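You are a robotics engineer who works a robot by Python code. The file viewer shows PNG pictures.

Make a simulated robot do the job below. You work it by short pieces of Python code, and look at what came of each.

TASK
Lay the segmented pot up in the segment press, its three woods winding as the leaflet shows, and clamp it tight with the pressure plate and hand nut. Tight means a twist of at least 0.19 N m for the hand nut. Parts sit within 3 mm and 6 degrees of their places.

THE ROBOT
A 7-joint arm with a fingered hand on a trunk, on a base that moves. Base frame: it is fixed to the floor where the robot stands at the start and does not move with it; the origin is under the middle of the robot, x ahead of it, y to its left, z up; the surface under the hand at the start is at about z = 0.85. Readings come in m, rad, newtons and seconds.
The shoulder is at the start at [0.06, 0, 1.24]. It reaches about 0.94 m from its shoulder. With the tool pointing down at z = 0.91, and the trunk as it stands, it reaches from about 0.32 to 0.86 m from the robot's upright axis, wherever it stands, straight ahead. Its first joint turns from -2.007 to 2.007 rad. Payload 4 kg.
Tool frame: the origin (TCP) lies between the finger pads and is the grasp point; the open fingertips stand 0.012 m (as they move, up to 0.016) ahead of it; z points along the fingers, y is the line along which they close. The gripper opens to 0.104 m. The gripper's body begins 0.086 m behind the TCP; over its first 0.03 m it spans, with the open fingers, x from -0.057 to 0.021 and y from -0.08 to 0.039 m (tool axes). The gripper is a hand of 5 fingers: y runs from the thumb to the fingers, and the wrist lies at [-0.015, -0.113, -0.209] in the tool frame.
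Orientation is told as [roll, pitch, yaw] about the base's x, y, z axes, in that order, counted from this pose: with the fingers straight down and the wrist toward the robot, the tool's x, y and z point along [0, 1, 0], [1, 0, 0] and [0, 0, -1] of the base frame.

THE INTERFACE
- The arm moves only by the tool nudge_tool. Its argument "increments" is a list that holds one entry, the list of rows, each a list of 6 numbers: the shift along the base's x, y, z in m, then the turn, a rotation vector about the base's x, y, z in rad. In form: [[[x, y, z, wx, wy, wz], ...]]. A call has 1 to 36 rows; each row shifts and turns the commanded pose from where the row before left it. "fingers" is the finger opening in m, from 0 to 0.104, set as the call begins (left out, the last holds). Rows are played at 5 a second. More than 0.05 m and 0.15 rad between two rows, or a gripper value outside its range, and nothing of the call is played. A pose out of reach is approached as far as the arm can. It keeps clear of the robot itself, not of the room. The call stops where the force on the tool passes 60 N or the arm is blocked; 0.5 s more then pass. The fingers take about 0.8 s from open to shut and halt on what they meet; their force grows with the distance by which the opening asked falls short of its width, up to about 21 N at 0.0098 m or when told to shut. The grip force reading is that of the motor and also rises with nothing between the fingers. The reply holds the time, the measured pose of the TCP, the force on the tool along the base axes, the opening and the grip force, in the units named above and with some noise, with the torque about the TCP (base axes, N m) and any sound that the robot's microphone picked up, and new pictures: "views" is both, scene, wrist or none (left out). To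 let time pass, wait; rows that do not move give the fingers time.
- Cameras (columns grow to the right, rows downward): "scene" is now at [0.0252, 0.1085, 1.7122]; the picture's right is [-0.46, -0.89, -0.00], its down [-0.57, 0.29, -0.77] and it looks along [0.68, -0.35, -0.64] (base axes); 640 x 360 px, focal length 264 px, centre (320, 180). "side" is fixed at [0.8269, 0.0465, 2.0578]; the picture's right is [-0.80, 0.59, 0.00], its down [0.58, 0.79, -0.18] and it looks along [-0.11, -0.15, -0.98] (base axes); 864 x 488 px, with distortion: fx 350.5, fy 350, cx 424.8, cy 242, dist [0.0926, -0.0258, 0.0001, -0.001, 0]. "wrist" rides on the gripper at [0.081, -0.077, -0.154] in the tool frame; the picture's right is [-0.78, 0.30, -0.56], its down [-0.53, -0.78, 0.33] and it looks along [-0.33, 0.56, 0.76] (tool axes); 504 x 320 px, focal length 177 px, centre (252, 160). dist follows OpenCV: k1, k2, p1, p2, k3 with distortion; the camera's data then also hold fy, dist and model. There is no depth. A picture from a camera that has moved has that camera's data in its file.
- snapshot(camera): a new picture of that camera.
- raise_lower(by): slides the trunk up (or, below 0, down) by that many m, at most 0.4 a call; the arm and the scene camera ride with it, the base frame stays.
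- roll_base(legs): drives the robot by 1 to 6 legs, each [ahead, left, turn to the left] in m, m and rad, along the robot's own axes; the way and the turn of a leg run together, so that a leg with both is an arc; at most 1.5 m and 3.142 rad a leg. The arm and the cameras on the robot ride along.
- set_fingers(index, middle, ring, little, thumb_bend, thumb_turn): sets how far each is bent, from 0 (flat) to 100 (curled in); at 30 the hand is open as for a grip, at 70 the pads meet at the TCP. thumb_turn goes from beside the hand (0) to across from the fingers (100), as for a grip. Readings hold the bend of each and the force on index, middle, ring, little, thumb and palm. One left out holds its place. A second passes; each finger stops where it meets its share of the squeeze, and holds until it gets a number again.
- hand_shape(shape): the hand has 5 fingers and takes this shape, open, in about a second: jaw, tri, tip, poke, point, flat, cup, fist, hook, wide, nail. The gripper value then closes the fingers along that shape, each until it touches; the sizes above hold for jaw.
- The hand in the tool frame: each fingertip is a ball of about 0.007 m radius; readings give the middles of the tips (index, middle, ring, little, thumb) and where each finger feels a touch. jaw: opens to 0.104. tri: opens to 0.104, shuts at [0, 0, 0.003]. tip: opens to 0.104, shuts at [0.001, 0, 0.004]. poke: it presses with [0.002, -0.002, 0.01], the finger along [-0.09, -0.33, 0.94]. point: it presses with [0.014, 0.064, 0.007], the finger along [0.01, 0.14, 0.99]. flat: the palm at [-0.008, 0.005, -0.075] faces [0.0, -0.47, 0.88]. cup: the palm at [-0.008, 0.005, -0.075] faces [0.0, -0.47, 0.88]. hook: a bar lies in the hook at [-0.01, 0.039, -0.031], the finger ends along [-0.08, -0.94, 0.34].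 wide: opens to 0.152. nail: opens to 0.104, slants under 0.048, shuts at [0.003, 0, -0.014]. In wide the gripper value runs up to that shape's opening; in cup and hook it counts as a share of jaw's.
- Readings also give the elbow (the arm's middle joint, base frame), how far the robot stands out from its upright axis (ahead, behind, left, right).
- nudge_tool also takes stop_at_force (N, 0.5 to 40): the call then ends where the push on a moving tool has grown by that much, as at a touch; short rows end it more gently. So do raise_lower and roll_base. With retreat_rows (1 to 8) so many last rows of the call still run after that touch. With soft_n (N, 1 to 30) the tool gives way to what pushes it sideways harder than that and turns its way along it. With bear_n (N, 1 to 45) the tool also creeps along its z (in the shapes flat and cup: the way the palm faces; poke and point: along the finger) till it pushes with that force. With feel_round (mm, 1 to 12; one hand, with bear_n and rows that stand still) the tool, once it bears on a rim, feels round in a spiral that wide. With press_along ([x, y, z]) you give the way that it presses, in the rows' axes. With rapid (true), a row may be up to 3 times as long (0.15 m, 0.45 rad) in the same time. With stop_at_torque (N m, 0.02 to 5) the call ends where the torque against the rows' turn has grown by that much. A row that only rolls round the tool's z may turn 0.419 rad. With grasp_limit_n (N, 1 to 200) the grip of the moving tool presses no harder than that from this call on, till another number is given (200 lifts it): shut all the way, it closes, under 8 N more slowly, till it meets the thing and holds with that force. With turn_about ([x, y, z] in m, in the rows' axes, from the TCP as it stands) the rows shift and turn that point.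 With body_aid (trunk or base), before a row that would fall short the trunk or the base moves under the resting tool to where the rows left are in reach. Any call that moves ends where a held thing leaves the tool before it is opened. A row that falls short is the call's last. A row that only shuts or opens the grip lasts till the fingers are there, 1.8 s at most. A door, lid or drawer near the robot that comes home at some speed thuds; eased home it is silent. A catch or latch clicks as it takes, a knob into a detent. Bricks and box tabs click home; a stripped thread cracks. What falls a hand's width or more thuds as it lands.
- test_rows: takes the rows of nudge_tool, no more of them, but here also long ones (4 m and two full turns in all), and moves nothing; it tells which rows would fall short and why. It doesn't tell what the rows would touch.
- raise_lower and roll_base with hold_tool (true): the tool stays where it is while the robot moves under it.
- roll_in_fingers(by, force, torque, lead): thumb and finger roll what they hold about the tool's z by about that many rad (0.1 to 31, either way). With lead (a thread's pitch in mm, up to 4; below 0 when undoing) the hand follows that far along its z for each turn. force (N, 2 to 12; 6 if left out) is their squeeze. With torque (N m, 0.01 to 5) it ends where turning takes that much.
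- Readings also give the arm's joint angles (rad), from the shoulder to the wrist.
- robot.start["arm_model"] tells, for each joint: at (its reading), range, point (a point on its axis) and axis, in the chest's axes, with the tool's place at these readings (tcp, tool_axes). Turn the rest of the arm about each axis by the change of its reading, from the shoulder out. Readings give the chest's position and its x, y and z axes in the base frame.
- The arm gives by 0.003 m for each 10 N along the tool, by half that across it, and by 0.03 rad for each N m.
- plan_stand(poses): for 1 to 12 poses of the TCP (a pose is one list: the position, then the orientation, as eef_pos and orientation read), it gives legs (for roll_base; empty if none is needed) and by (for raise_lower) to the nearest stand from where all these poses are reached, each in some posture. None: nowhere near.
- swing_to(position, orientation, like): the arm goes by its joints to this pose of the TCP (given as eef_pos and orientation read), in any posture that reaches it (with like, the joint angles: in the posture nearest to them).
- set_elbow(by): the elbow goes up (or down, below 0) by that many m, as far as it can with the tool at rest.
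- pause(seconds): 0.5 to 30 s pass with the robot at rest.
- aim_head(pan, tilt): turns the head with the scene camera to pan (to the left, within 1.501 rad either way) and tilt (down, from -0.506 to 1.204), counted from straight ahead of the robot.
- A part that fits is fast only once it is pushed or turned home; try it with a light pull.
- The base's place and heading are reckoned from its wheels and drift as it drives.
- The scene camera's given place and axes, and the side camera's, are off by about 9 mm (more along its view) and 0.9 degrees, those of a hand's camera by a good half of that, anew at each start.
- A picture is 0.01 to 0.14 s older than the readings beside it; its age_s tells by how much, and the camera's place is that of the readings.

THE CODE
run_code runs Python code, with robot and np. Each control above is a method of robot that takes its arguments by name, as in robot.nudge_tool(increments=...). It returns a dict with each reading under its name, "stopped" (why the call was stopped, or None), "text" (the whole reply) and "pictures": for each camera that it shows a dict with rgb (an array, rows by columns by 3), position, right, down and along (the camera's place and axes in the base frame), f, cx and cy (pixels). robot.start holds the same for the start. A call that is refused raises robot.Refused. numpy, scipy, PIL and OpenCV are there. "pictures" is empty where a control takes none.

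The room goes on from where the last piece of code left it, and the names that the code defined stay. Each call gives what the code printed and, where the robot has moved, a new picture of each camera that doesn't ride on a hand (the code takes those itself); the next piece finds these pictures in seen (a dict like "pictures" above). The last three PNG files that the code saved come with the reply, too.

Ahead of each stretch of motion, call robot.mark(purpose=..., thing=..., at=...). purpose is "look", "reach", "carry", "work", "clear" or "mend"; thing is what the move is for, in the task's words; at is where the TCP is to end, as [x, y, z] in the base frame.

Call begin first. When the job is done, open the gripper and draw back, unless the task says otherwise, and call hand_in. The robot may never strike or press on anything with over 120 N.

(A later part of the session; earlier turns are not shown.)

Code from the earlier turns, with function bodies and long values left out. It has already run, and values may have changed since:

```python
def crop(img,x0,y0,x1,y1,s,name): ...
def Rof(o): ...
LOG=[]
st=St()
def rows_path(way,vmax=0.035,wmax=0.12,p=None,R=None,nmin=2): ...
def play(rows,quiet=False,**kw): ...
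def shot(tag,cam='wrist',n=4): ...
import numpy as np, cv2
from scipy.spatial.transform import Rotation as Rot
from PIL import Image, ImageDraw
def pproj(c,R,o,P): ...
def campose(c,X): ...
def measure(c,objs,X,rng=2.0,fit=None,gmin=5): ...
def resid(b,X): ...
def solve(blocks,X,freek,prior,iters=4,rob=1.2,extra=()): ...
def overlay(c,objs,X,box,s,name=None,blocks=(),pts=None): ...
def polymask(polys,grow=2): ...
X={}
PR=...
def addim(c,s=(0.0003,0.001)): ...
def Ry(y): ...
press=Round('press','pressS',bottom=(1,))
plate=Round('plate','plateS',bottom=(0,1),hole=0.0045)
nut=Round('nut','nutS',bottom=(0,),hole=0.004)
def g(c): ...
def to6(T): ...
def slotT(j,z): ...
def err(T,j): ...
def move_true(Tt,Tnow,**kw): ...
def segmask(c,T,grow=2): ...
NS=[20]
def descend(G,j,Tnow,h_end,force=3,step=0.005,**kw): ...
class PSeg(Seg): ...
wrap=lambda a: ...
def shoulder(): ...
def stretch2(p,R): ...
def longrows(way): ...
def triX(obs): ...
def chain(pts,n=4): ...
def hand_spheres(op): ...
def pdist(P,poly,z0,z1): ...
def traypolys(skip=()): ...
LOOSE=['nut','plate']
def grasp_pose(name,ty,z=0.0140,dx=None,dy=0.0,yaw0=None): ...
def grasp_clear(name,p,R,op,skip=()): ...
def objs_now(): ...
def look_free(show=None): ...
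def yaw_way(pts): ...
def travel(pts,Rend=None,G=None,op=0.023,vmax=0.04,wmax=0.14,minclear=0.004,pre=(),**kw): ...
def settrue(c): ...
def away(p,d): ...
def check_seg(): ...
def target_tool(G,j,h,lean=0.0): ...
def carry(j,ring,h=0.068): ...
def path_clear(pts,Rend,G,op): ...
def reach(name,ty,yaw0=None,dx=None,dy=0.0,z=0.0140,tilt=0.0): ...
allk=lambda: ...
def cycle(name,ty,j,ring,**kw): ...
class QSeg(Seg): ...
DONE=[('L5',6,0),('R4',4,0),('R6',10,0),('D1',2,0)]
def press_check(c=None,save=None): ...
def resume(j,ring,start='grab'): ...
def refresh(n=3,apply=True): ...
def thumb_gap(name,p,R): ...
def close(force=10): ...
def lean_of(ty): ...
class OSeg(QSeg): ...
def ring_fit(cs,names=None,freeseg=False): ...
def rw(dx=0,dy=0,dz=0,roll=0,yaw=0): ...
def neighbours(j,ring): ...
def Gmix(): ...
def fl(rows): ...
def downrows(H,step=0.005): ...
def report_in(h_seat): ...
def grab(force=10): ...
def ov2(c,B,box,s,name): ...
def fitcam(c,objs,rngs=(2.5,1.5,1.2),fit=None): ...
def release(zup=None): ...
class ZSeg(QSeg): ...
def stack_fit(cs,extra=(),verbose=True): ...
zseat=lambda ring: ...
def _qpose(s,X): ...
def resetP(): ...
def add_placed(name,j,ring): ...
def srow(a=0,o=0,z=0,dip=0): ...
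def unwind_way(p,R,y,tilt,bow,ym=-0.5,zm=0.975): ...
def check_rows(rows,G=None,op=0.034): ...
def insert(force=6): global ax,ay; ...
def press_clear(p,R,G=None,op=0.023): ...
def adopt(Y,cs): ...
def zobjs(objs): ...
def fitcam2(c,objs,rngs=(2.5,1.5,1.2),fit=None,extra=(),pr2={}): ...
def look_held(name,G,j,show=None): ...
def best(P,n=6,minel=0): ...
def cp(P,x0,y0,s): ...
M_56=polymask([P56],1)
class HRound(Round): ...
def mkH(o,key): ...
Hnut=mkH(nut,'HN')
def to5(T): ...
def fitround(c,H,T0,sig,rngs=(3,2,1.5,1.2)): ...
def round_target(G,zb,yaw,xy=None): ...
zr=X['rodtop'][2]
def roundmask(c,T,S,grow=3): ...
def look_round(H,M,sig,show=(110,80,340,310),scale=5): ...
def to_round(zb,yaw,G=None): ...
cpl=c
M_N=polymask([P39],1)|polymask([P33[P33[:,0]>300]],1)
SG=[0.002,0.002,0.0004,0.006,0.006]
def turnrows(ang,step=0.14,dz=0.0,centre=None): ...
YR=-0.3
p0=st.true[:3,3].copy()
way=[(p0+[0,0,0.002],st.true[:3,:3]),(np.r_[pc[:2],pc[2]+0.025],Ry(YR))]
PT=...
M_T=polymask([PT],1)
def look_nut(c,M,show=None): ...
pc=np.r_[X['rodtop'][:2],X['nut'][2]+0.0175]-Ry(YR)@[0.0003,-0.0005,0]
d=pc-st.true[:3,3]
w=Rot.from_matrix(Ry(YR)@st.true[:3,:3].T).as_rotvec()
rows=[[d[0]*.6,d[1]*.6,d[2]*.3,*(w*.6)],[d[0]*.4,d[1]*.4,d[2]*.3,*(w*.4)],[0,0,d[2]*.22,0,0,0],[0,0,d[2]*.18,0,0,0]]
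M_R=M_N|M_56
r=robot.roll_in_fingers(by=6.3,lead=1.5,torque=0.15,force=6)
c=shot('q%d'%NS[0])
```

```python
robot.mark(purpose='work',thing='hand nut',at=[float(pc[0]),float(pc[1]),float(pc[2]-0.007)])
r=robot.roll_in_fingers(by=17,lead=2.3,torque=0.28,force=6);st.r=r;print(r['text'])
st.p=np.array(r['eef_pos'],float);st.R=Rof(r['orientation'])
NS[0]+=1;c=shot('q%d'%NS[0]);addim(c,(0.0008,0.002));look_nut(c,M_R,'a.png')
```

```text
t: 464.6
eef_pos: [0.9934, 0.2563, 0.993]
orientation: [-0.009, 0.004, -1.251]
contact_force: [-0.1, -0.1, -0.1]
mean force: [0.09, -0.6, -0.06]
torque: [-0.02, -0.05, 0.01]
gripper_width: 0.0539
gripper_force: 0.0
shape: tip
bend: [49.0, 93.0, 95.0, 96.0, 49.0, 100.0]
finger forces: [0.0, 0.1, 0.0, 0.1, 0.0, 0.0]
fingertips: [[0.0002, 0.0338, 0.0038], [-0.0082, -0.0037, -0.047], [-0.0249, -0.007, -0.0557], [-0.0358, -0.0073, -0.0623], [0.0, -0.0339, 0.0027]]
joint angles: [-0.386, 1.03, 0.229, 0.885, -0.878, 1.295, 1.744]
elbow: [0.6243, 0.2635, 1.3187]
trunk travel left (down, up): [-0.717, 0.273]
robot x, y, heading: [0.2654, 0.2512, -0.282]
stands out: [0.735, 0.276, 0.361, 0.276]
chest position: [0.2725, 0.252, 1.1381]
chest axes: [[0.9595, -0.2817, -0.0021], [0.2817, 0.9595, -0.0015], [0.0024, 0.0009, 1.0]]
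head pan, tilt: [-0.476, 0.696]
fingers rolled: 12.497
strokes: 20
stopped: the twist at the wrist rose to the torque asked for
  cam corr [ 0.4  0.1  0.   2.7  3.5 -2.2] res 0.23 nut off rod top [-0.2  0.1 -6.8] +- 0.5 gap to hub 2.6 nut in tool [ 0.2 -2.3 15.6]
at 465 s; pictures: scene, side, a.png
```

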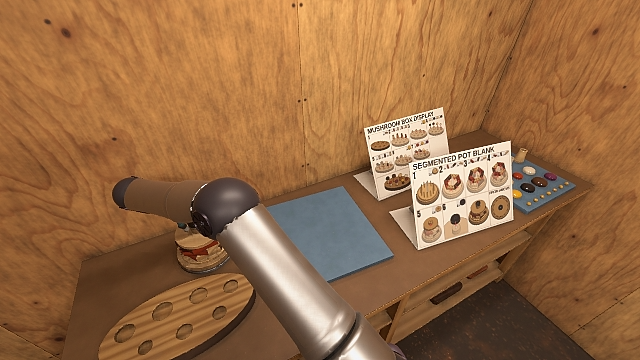

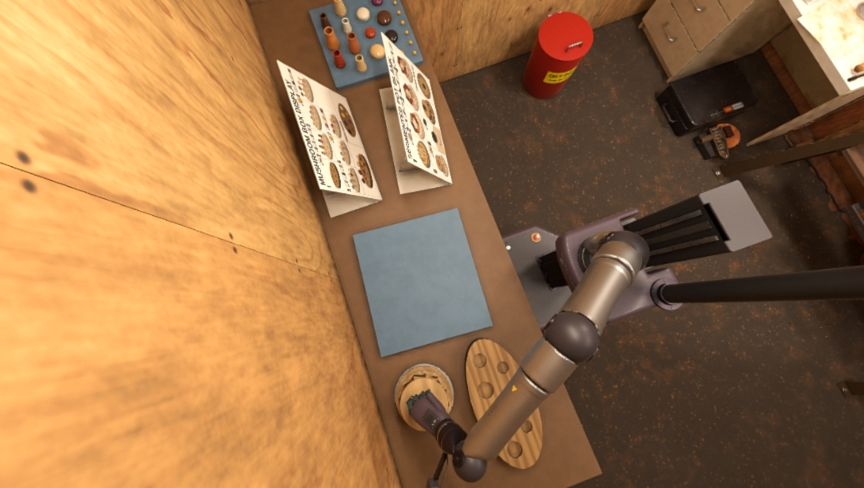

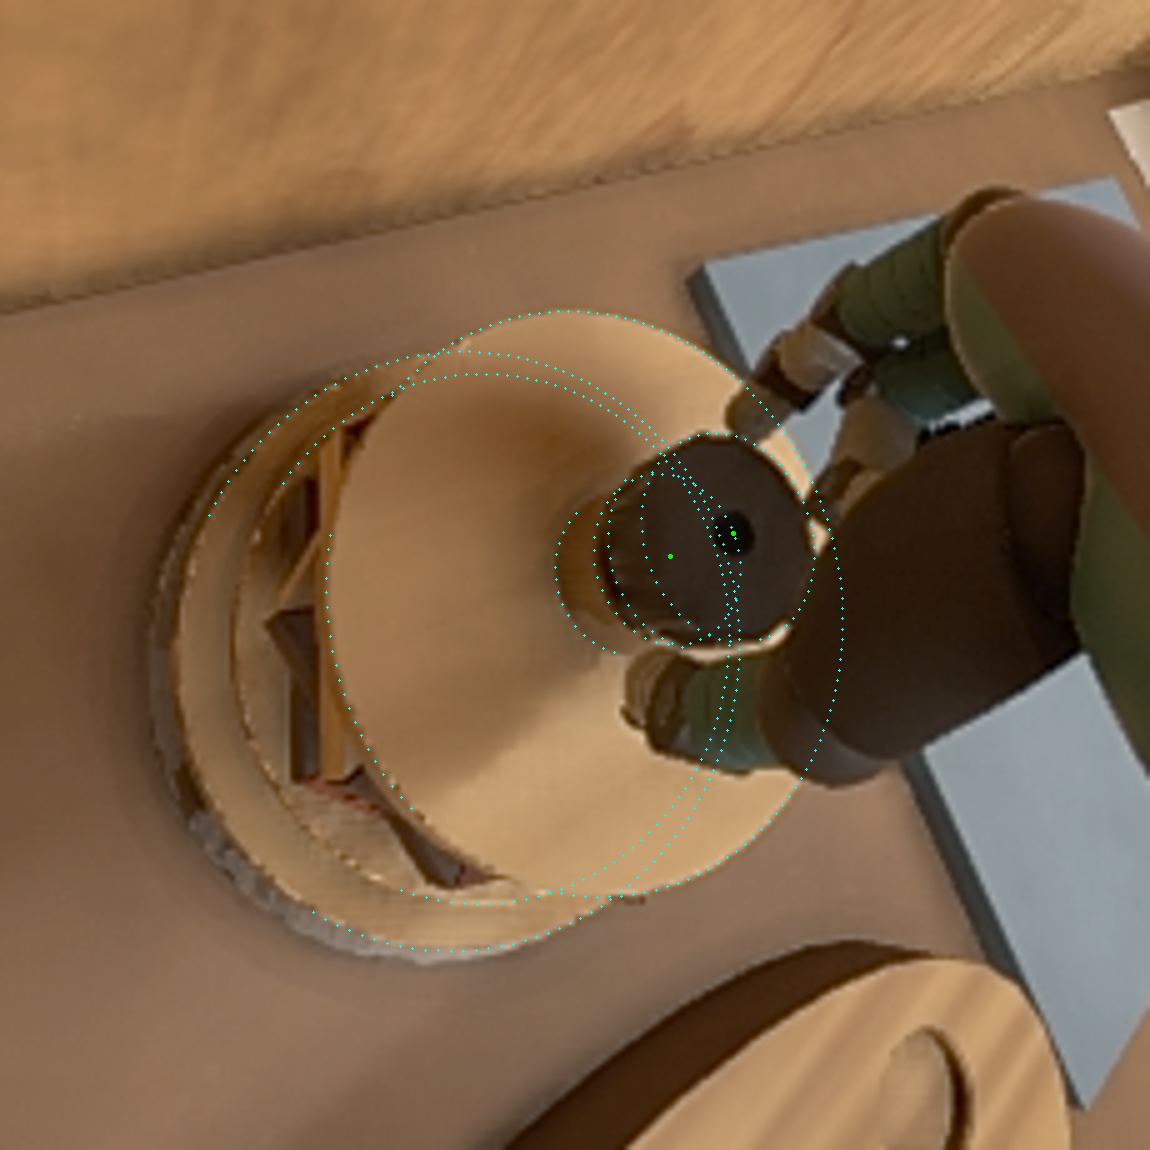

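```python
def phase_check(c):
    Y={k:v.copy() for k,v in X.items()};pr=dict(PR);pr['press']=(X['press'],[0.003,0.003,1e-4]);pr['phase']=(X['phase'],[0.1])
    for rng in (3,2,1.5,1.2):
        B=measure(c,zobjs(c['objs']),Y,rng,fit=['press']+[d[0] for d in DONE]);s=solve(B,Y,['press','phase'],pr,iters=2,rob=1.5)
    print(c['tag'],'press shift',np.round((Y['press']-X['press'])*1000,1),'turn deg %.2f +- %.2f'%(np.degrees(Y['phase']-X['phase'])[0],np.degrees(s['phase'][0])),'res %.2f'%np.median(np.abs(np.concatenate([resid(b,X) for b in B]))))
qs=[c for c in LOG if c['tag'][0]=='q' and 'objs' in c][-4:]
for q in qs: phase_check(q)
def topview(c,z,half=0.08,n=400):
    u=np.linspace(-half,half,n);A,Bq=np.meshgrid(u,u);P=np.c_[X['rodtop'][0]-Bq.ravel(),X['rodtop'][1]-A.ravel(),np.full(n*n,z)]
    uv=pproj(c,*campose(c,X),P).astype(np.float32).reshape(n,n,2);return cv2.remap(g(c)['rgb'].astype(np.uint8),uv[...,0],uv[...,1],cv2.INTER_CUBIC)
Image.fromarray(np.concatenate([topview(q,X['plate'][2]+0.0112) for q in [cpl,qs[0],qs[2],qs[3]]],1)).save('a.png')
s1=robot.snapshot(camera='wrist');print(s1.keys(),s1.get('torque'))
crop(g(qs[3])['rgb'].astype(np.uint8),205,150,295,225,12,'b.png')
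```

```text
q141 press shift [0.1 0.1 0. ] turn deg -0.01 +- 0.10 res 0.26
q142 press shift [0.1 0.  0. ] turn deg -0.03 +- 0.09 res 0.24
q143 press shift [0.  0.2 0. ] turn deg -0.13 +- 0.08 res 0.26
q144 press shift [0.1 0.1 0. ] turn deg -0.11 +- 0.09 res 0.26
dict_keys(['stopped', 'text', 'taken', 'pictures']) None
at 465 s; pictures: a.png, b.png
```

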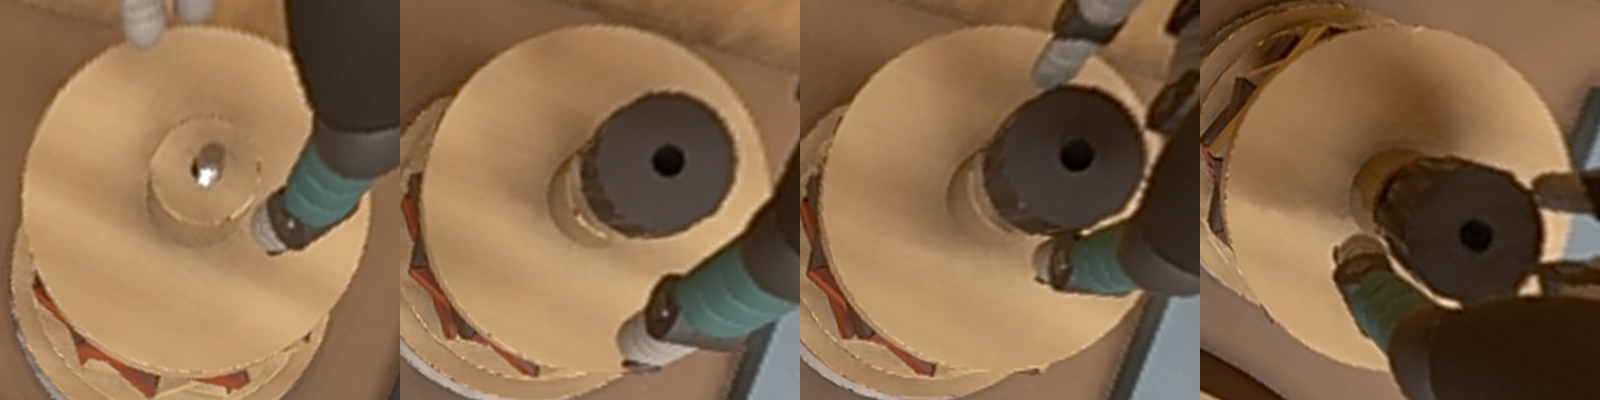

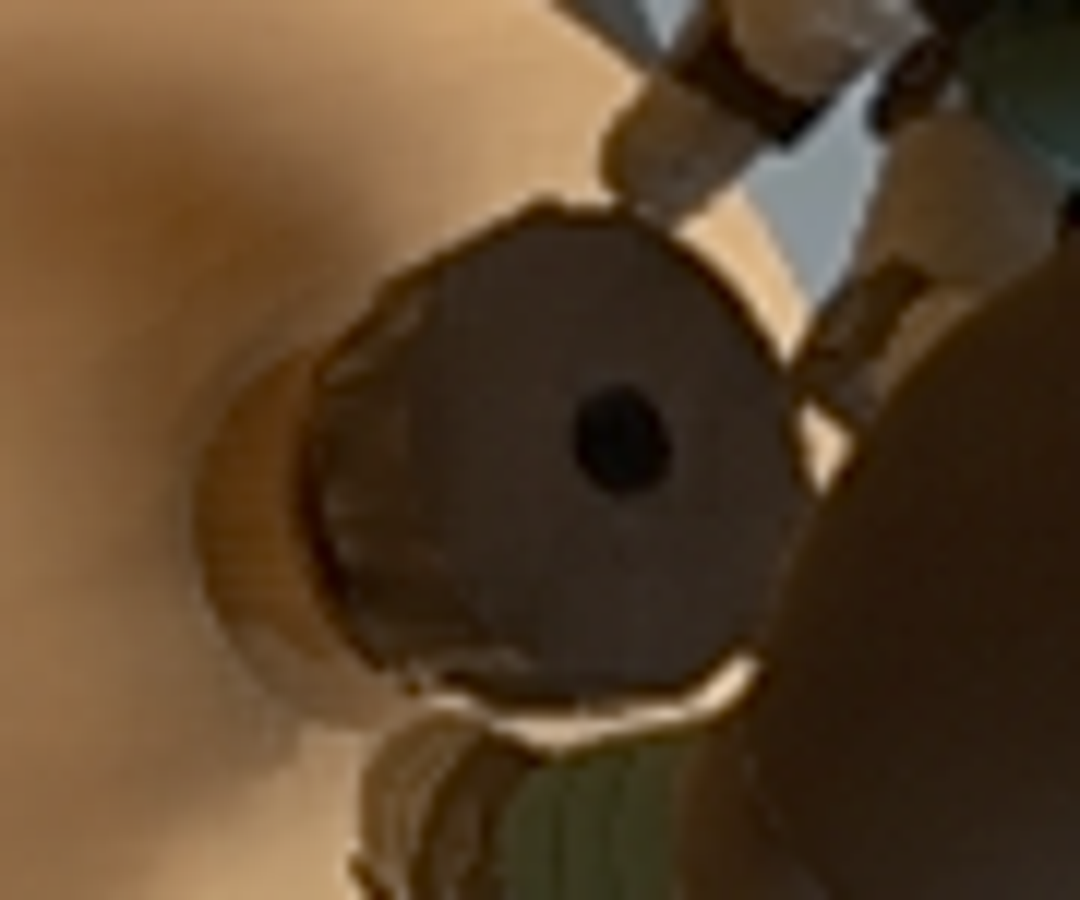

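```python
st.yaw=-1.251;Rt=st.true[:3,:3];sh=Rt@np.array([0.0002,-0.0015,-0.0012])
robot.mark(purpose='work',thing='hand nut',at=[float(v) for v in st.true[:3,3]+sh])
rows=[[0,0,0,0,0,-0.02]]*16;print(robot.test_rows(increments=[fl(rows)])['text'].split('\nfingertips')[0])
r=play(fl([[*sh,0,0,0]])+[[0.]*6]*3,fingers=0.0,grasp_limit_n=20);print(r.get('mean force'),r.get('touch'),r['fingertips'])
NS[0]+=1;cA=shot('t%d'%NS[0]);addim(cA,(0.0008,0.002))
r=play(fl(rows),stop_at_torque=0.27);print(r['text'])
NS[0]+=1;cB=shot('t%d'%NS[0]);addim(cB,(0.0008,0.002))
for q in (cA,cB): look_nut(q,M_R)
Image.fromarray(np.concatenate([topview(q,X['nut'][2]+0.0213,0.035,500) for q in [qs[3],cA,cB]],1)).save('a.png')
```

```text
every row is in reach
t 466.1 pos [0.9932, 0.256, 0.9938] ori [-0.005, 0.003, -1.25] F [2.1, -2.1, -0.6] T [0.02, 0.0, 0.1] w 0.0361 gf 20.1 ff [21.2, 0.1, 0.1, 0.1, 18.6, 0.1] stop None
[0.92, -1.12, 0.16] [[-0.0014, 0.0223, 0.0032], None, None, None, [0.0001, -0.0241, 0.0031]] [[0.0006, 0.0257, 0.0042], [-0.008, -0.0032, -0.0534], [-0.0238, -0.0069, -0.0607], [-0.0365, -0.0078, -0.0671], [-0.0008, -0.0278, 0.0033]]
t 471.5 pos [0.9928, 0.2564, 0.9939] ori [-0.002, 0.004, -1.561] F [1.3, -1.8, 0.6] T [-0.03, -0.02, 0.31] w 0.0349 gf 19.6 ff [19.0, 0.0, 0.0, 0.0, 18.2, 0.0] stop None
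t: 471.5
eef_pos: [0.9928, 0.2564, 0.9939]
orientation: [-0.002, 0.004, -1.561]
contact_force: [1.3, -1.8, 0.6]
torque: [-0.03, -0.02, 0.31]
gripper_width: 0.0349
gripper_force: 19.6
shape: tip
bend: [55.0, 100.0, 100.0, 100.0, 55.0, 100.0]
finger forces: [19.0, 0.0, 0.0, 0.0, 18.2, 0.0]
fingertips: [[0.0008, 0.0264, 0.0037], [-0.008, -0.0025, -0.0589], [-0.0246, -0.0035, -0.0647], [-0.0373, -0.0062, -0.0711], [0.0008, -0.0275, 0.0033]]
touch: [[0.0005, 0.0216, 0.0038], -, -, -, [0.0011, -0.0231, 0.0032]]
joint angles: [-0.433, 1.159, 0.188, 0.625, -0.796, 1.553, 1.89]
elbow: [0.6431, 0.2807, 1.2762]
joints allow a turn about the tool's z of: [0.175, -3.142]
trunk travel left (down, up): [-0.717, 0.273]
robot x, y, heading: [0.2654, 0.2512, -0.282]
stands out: [0.728, 0.276, 0.381, 0.276]
chest position: [0.272, 0.2519, 1.1372]
chest axes: [[0.9595, -0.2816, -0.0024], [0.2816, 0.9595, -0.0016], [0.0027, 0.0009, 1.0]]
head pan, tilt: [-0.476, 0.696]
  cam corr [-0.5 -0.2  0.2  3.4  4.2 -3.2] res 0.22 nut off rod top [-0.2  0.1 -6.9] +- 0.5 gap to hub 2.5 nut in tool [ 0.  -1.6 16.3]
  cam corr [ 0.3  0.2  1.2  0.5  2.1 -2.5] res 0.23 nut off rod top [ 0.1 -0.  -7.1] +- 0.5 gap to hub 2.3 nut in tool [ 0.1 -0.9 16.5]
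at 472 s; pictures: scene, side, a.png
```

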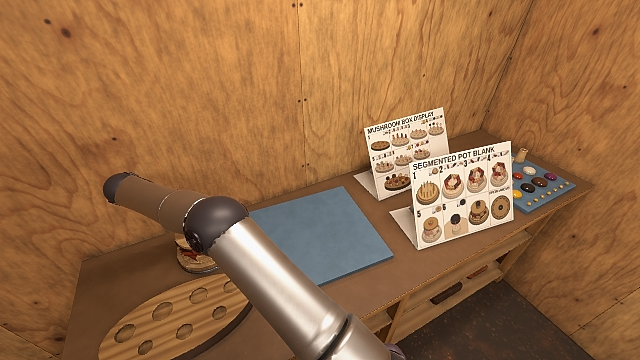

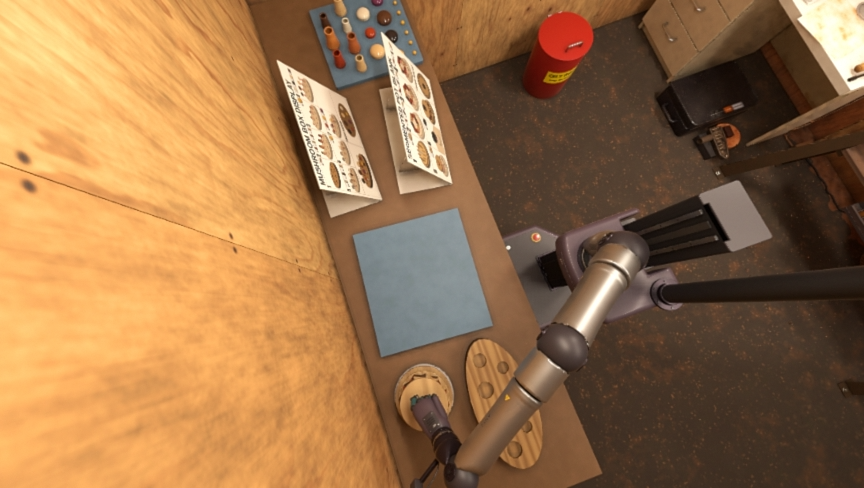

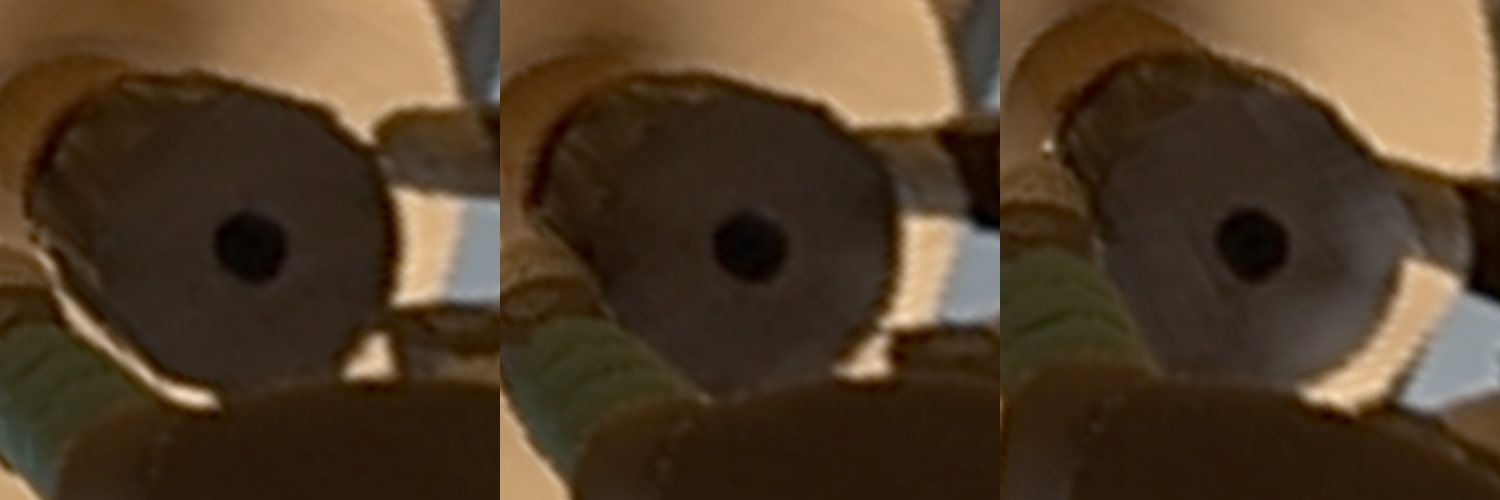

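```python
r=robot.pause(seconds=0.5);print(r['torque'],r.get('mean force'),[k for k in r if 'sound' in k or 'heard' in k]);tq=r['torque'][2]
assert tq>0.22
st.yaw=-1.561;p0=st.true[:3,3].copy();pe=np.array([0.80,0.09,1.05])
robot.mark(purpose='clear',thing='hand nut',at=[float(v) for v in pe])
dv=pe[:2]-p0[:2];dv/=np.linalg.norm(dv)
pts=[(p0+[0,0,0.04],st.yaw),(np.r_[p0[:2]+dv*0.03,1.052],st.yaw+0.2),(pe,-0.1)]
way=[(q,Ry(a)) for q,a in yaw_way(pts)];rows=[[0,0,0.0003,0,0,0],[0,0,0.002,0,0,0]]+rows_path(way,0.035,0.14,p=p0+[0,0,0.0023],R=st.true[:3,:3])
t=robot.test_rows(increments=[fl(rows)])['text'].split('\nfingertips')[0];print(t);assert t.startswith('every row')
r=play(fl(rows),fingers=0.08);st.yaw=-0.1
NS[0]+=1;c=shot('f%d'%NS[0]);addim(c,(0.0008,0.002));cF=c
u,v=pproj(c,*campose(c,X),(X['press']+[0,0,0.05])[None])[0];print(u,v)
x0,y0=int(max(0,u-65)),int(max(0,v-65));crop(g(c)['rgb'].astype(np.uint8),x0,y0,x0+130,y0+130,8,'a.png')
cs_=shot('sx','side',4);crop(cs_['rgb'].astype(np.uint8),375,345,475,445,9,'b.png')
cc=shot('sc','scene',4);crop(cc['rgb'].astype(np.uint8),160,195,250,285,10,'c.png')
```

```text
[0.0, -0.03, 0.34] [0.82, -0.64, 0.01] []
every row is in reach
t 476.5 pos [0.8013, 0.0917, 1.0504] ori [0.007, -0.001, -0.116] F [-0.8, 0.7, -0.5] T [0.02, 0.0, 0.04] w 0.0808 gf 0.0 ff [0.0, 0.0, 0.0, 0.0, 0.1, 0.0] stop None
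165.1113471399728 66.67883084178253
at 476 s; pictures: scene, side, a.png, b.png, c.png
```

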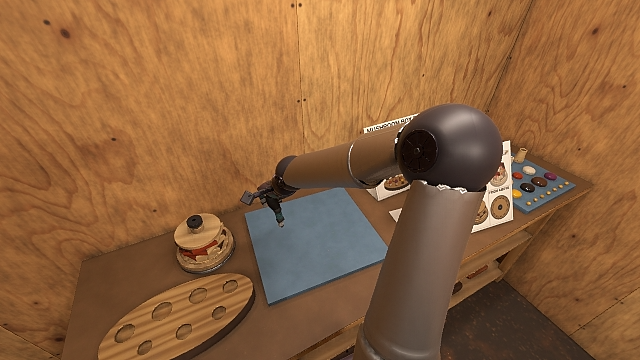

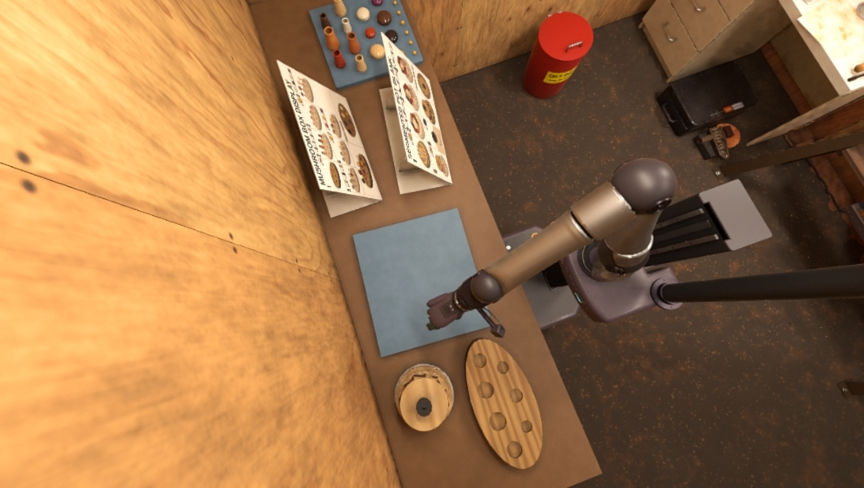

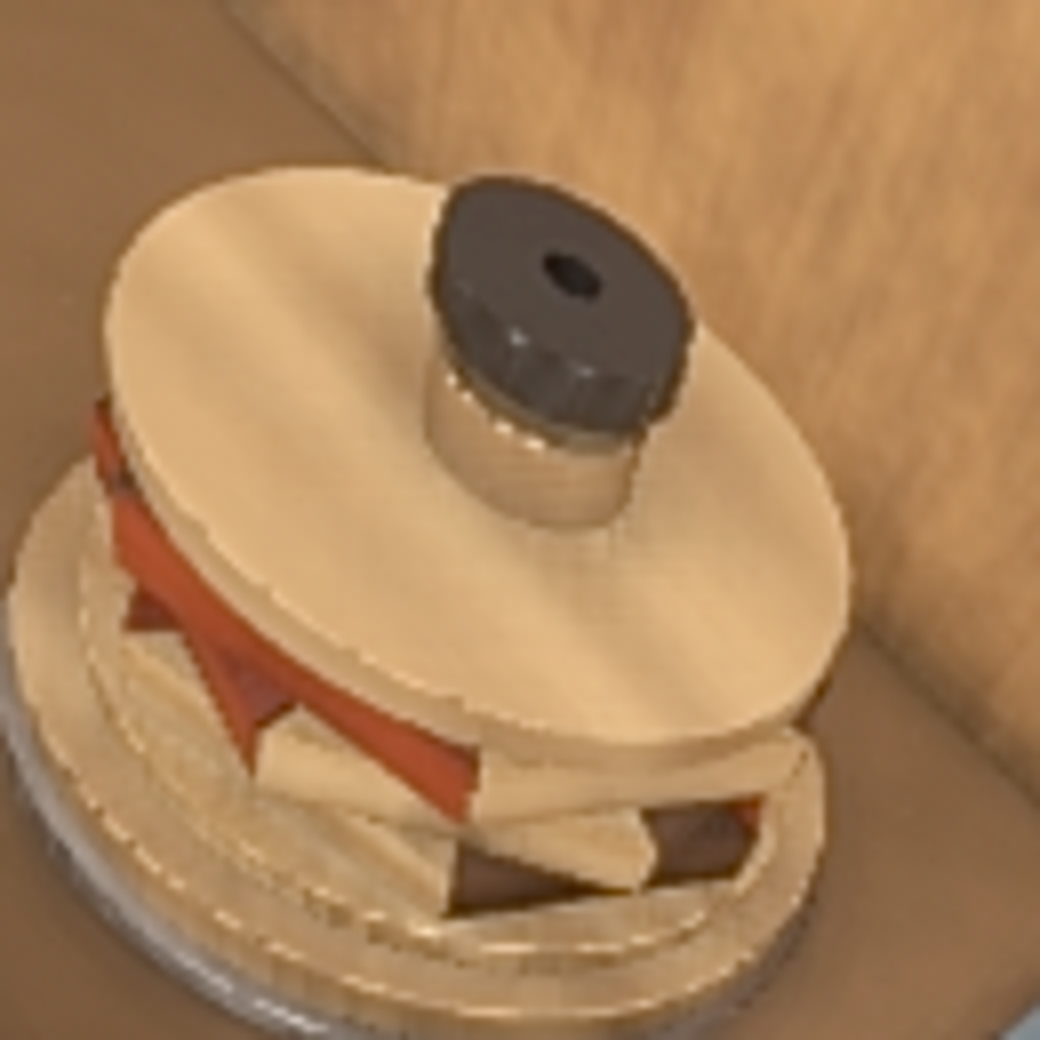

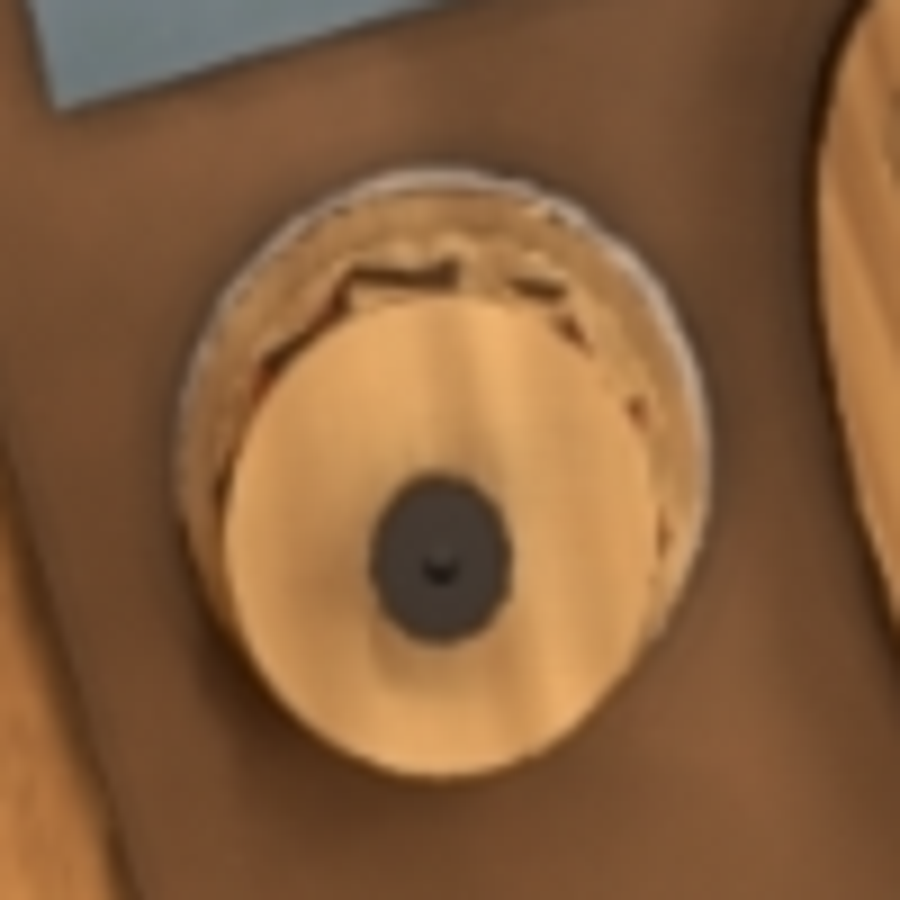

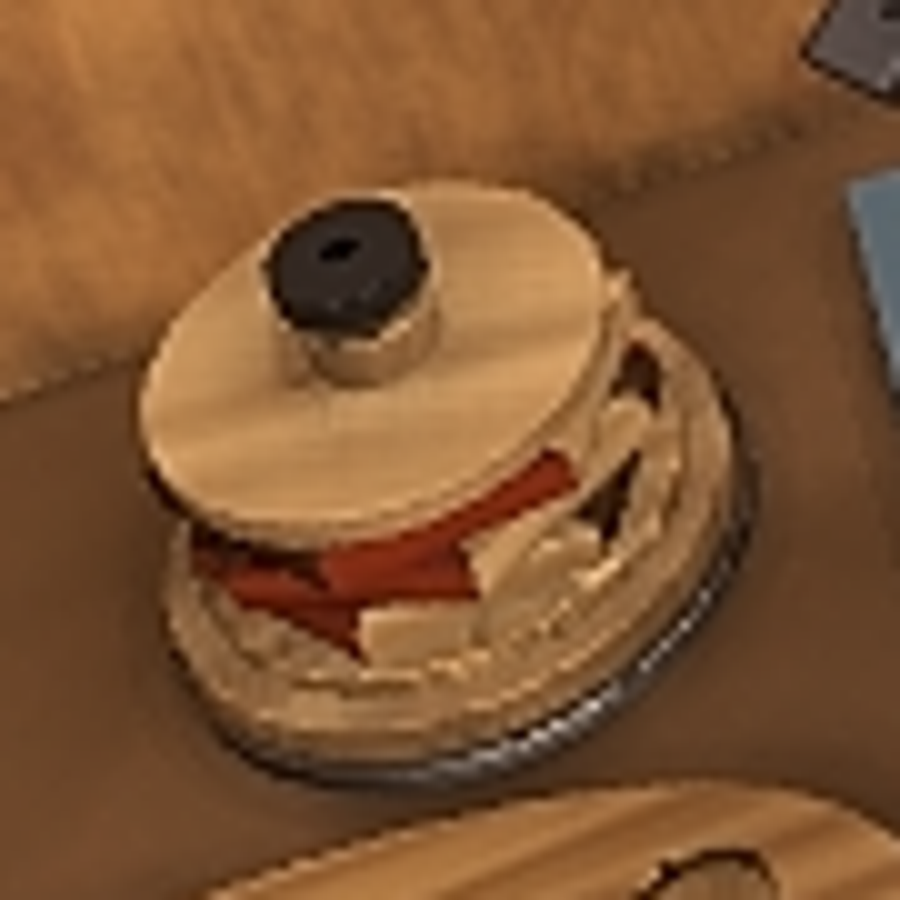

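```python
c=cF;c['mask']=M_T|M_56;c['objs']=objs_now()
B=fitcam2(c,c['objs'],extra=['plate','nut'],pr2={'plate':(X['plate'].copy(),[0.0005,0.0005,0.002]),'nut':(X['nut'].copy(),[0.0003,0.0003,0.003])})
print('plate',np.round((X['plate']-X['press'])*1000,1),'nut',np.round((X['nut']-X['press'])*1000,1),'nut top over hub top %.1f mm'%((X['nut'][2]+0.0213-X['plate'][2]-0.0306)*1000))
phase_check(c)
overlay(g(c),[plate,nut,press],X,(x0,y0,x0+130,y0+130),8,'a.png')
```

```text
plate [ 0.5  0.7 58. ] nut [ 0.6  0.3 90.6] nut top over hub top 23.3 mm
f147 press shift [-0.  0.  0.] turn deg 0.02 +- 0.10 res 0.23
at 476 s; pictures: a.png
```

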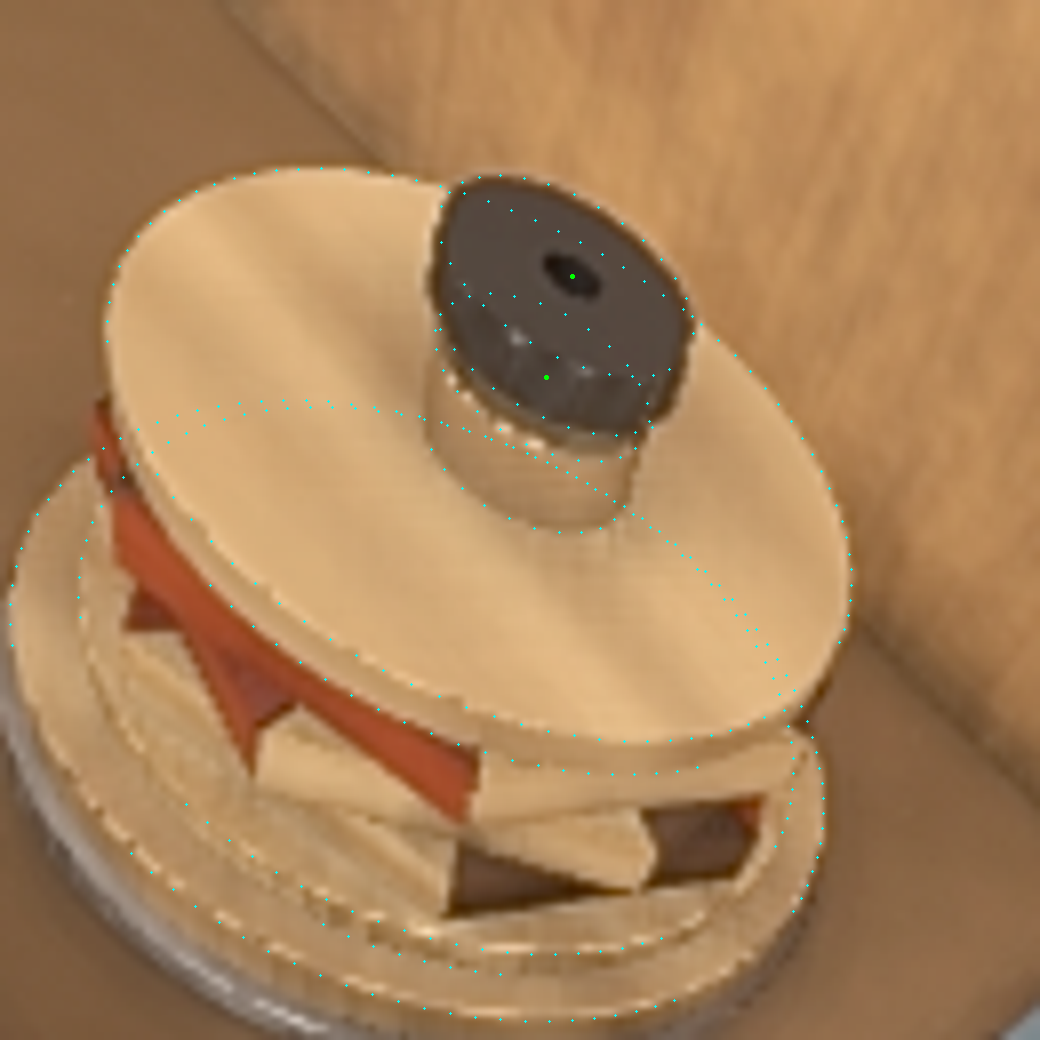

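Request:
hand_in()

```text
Handed in.
```

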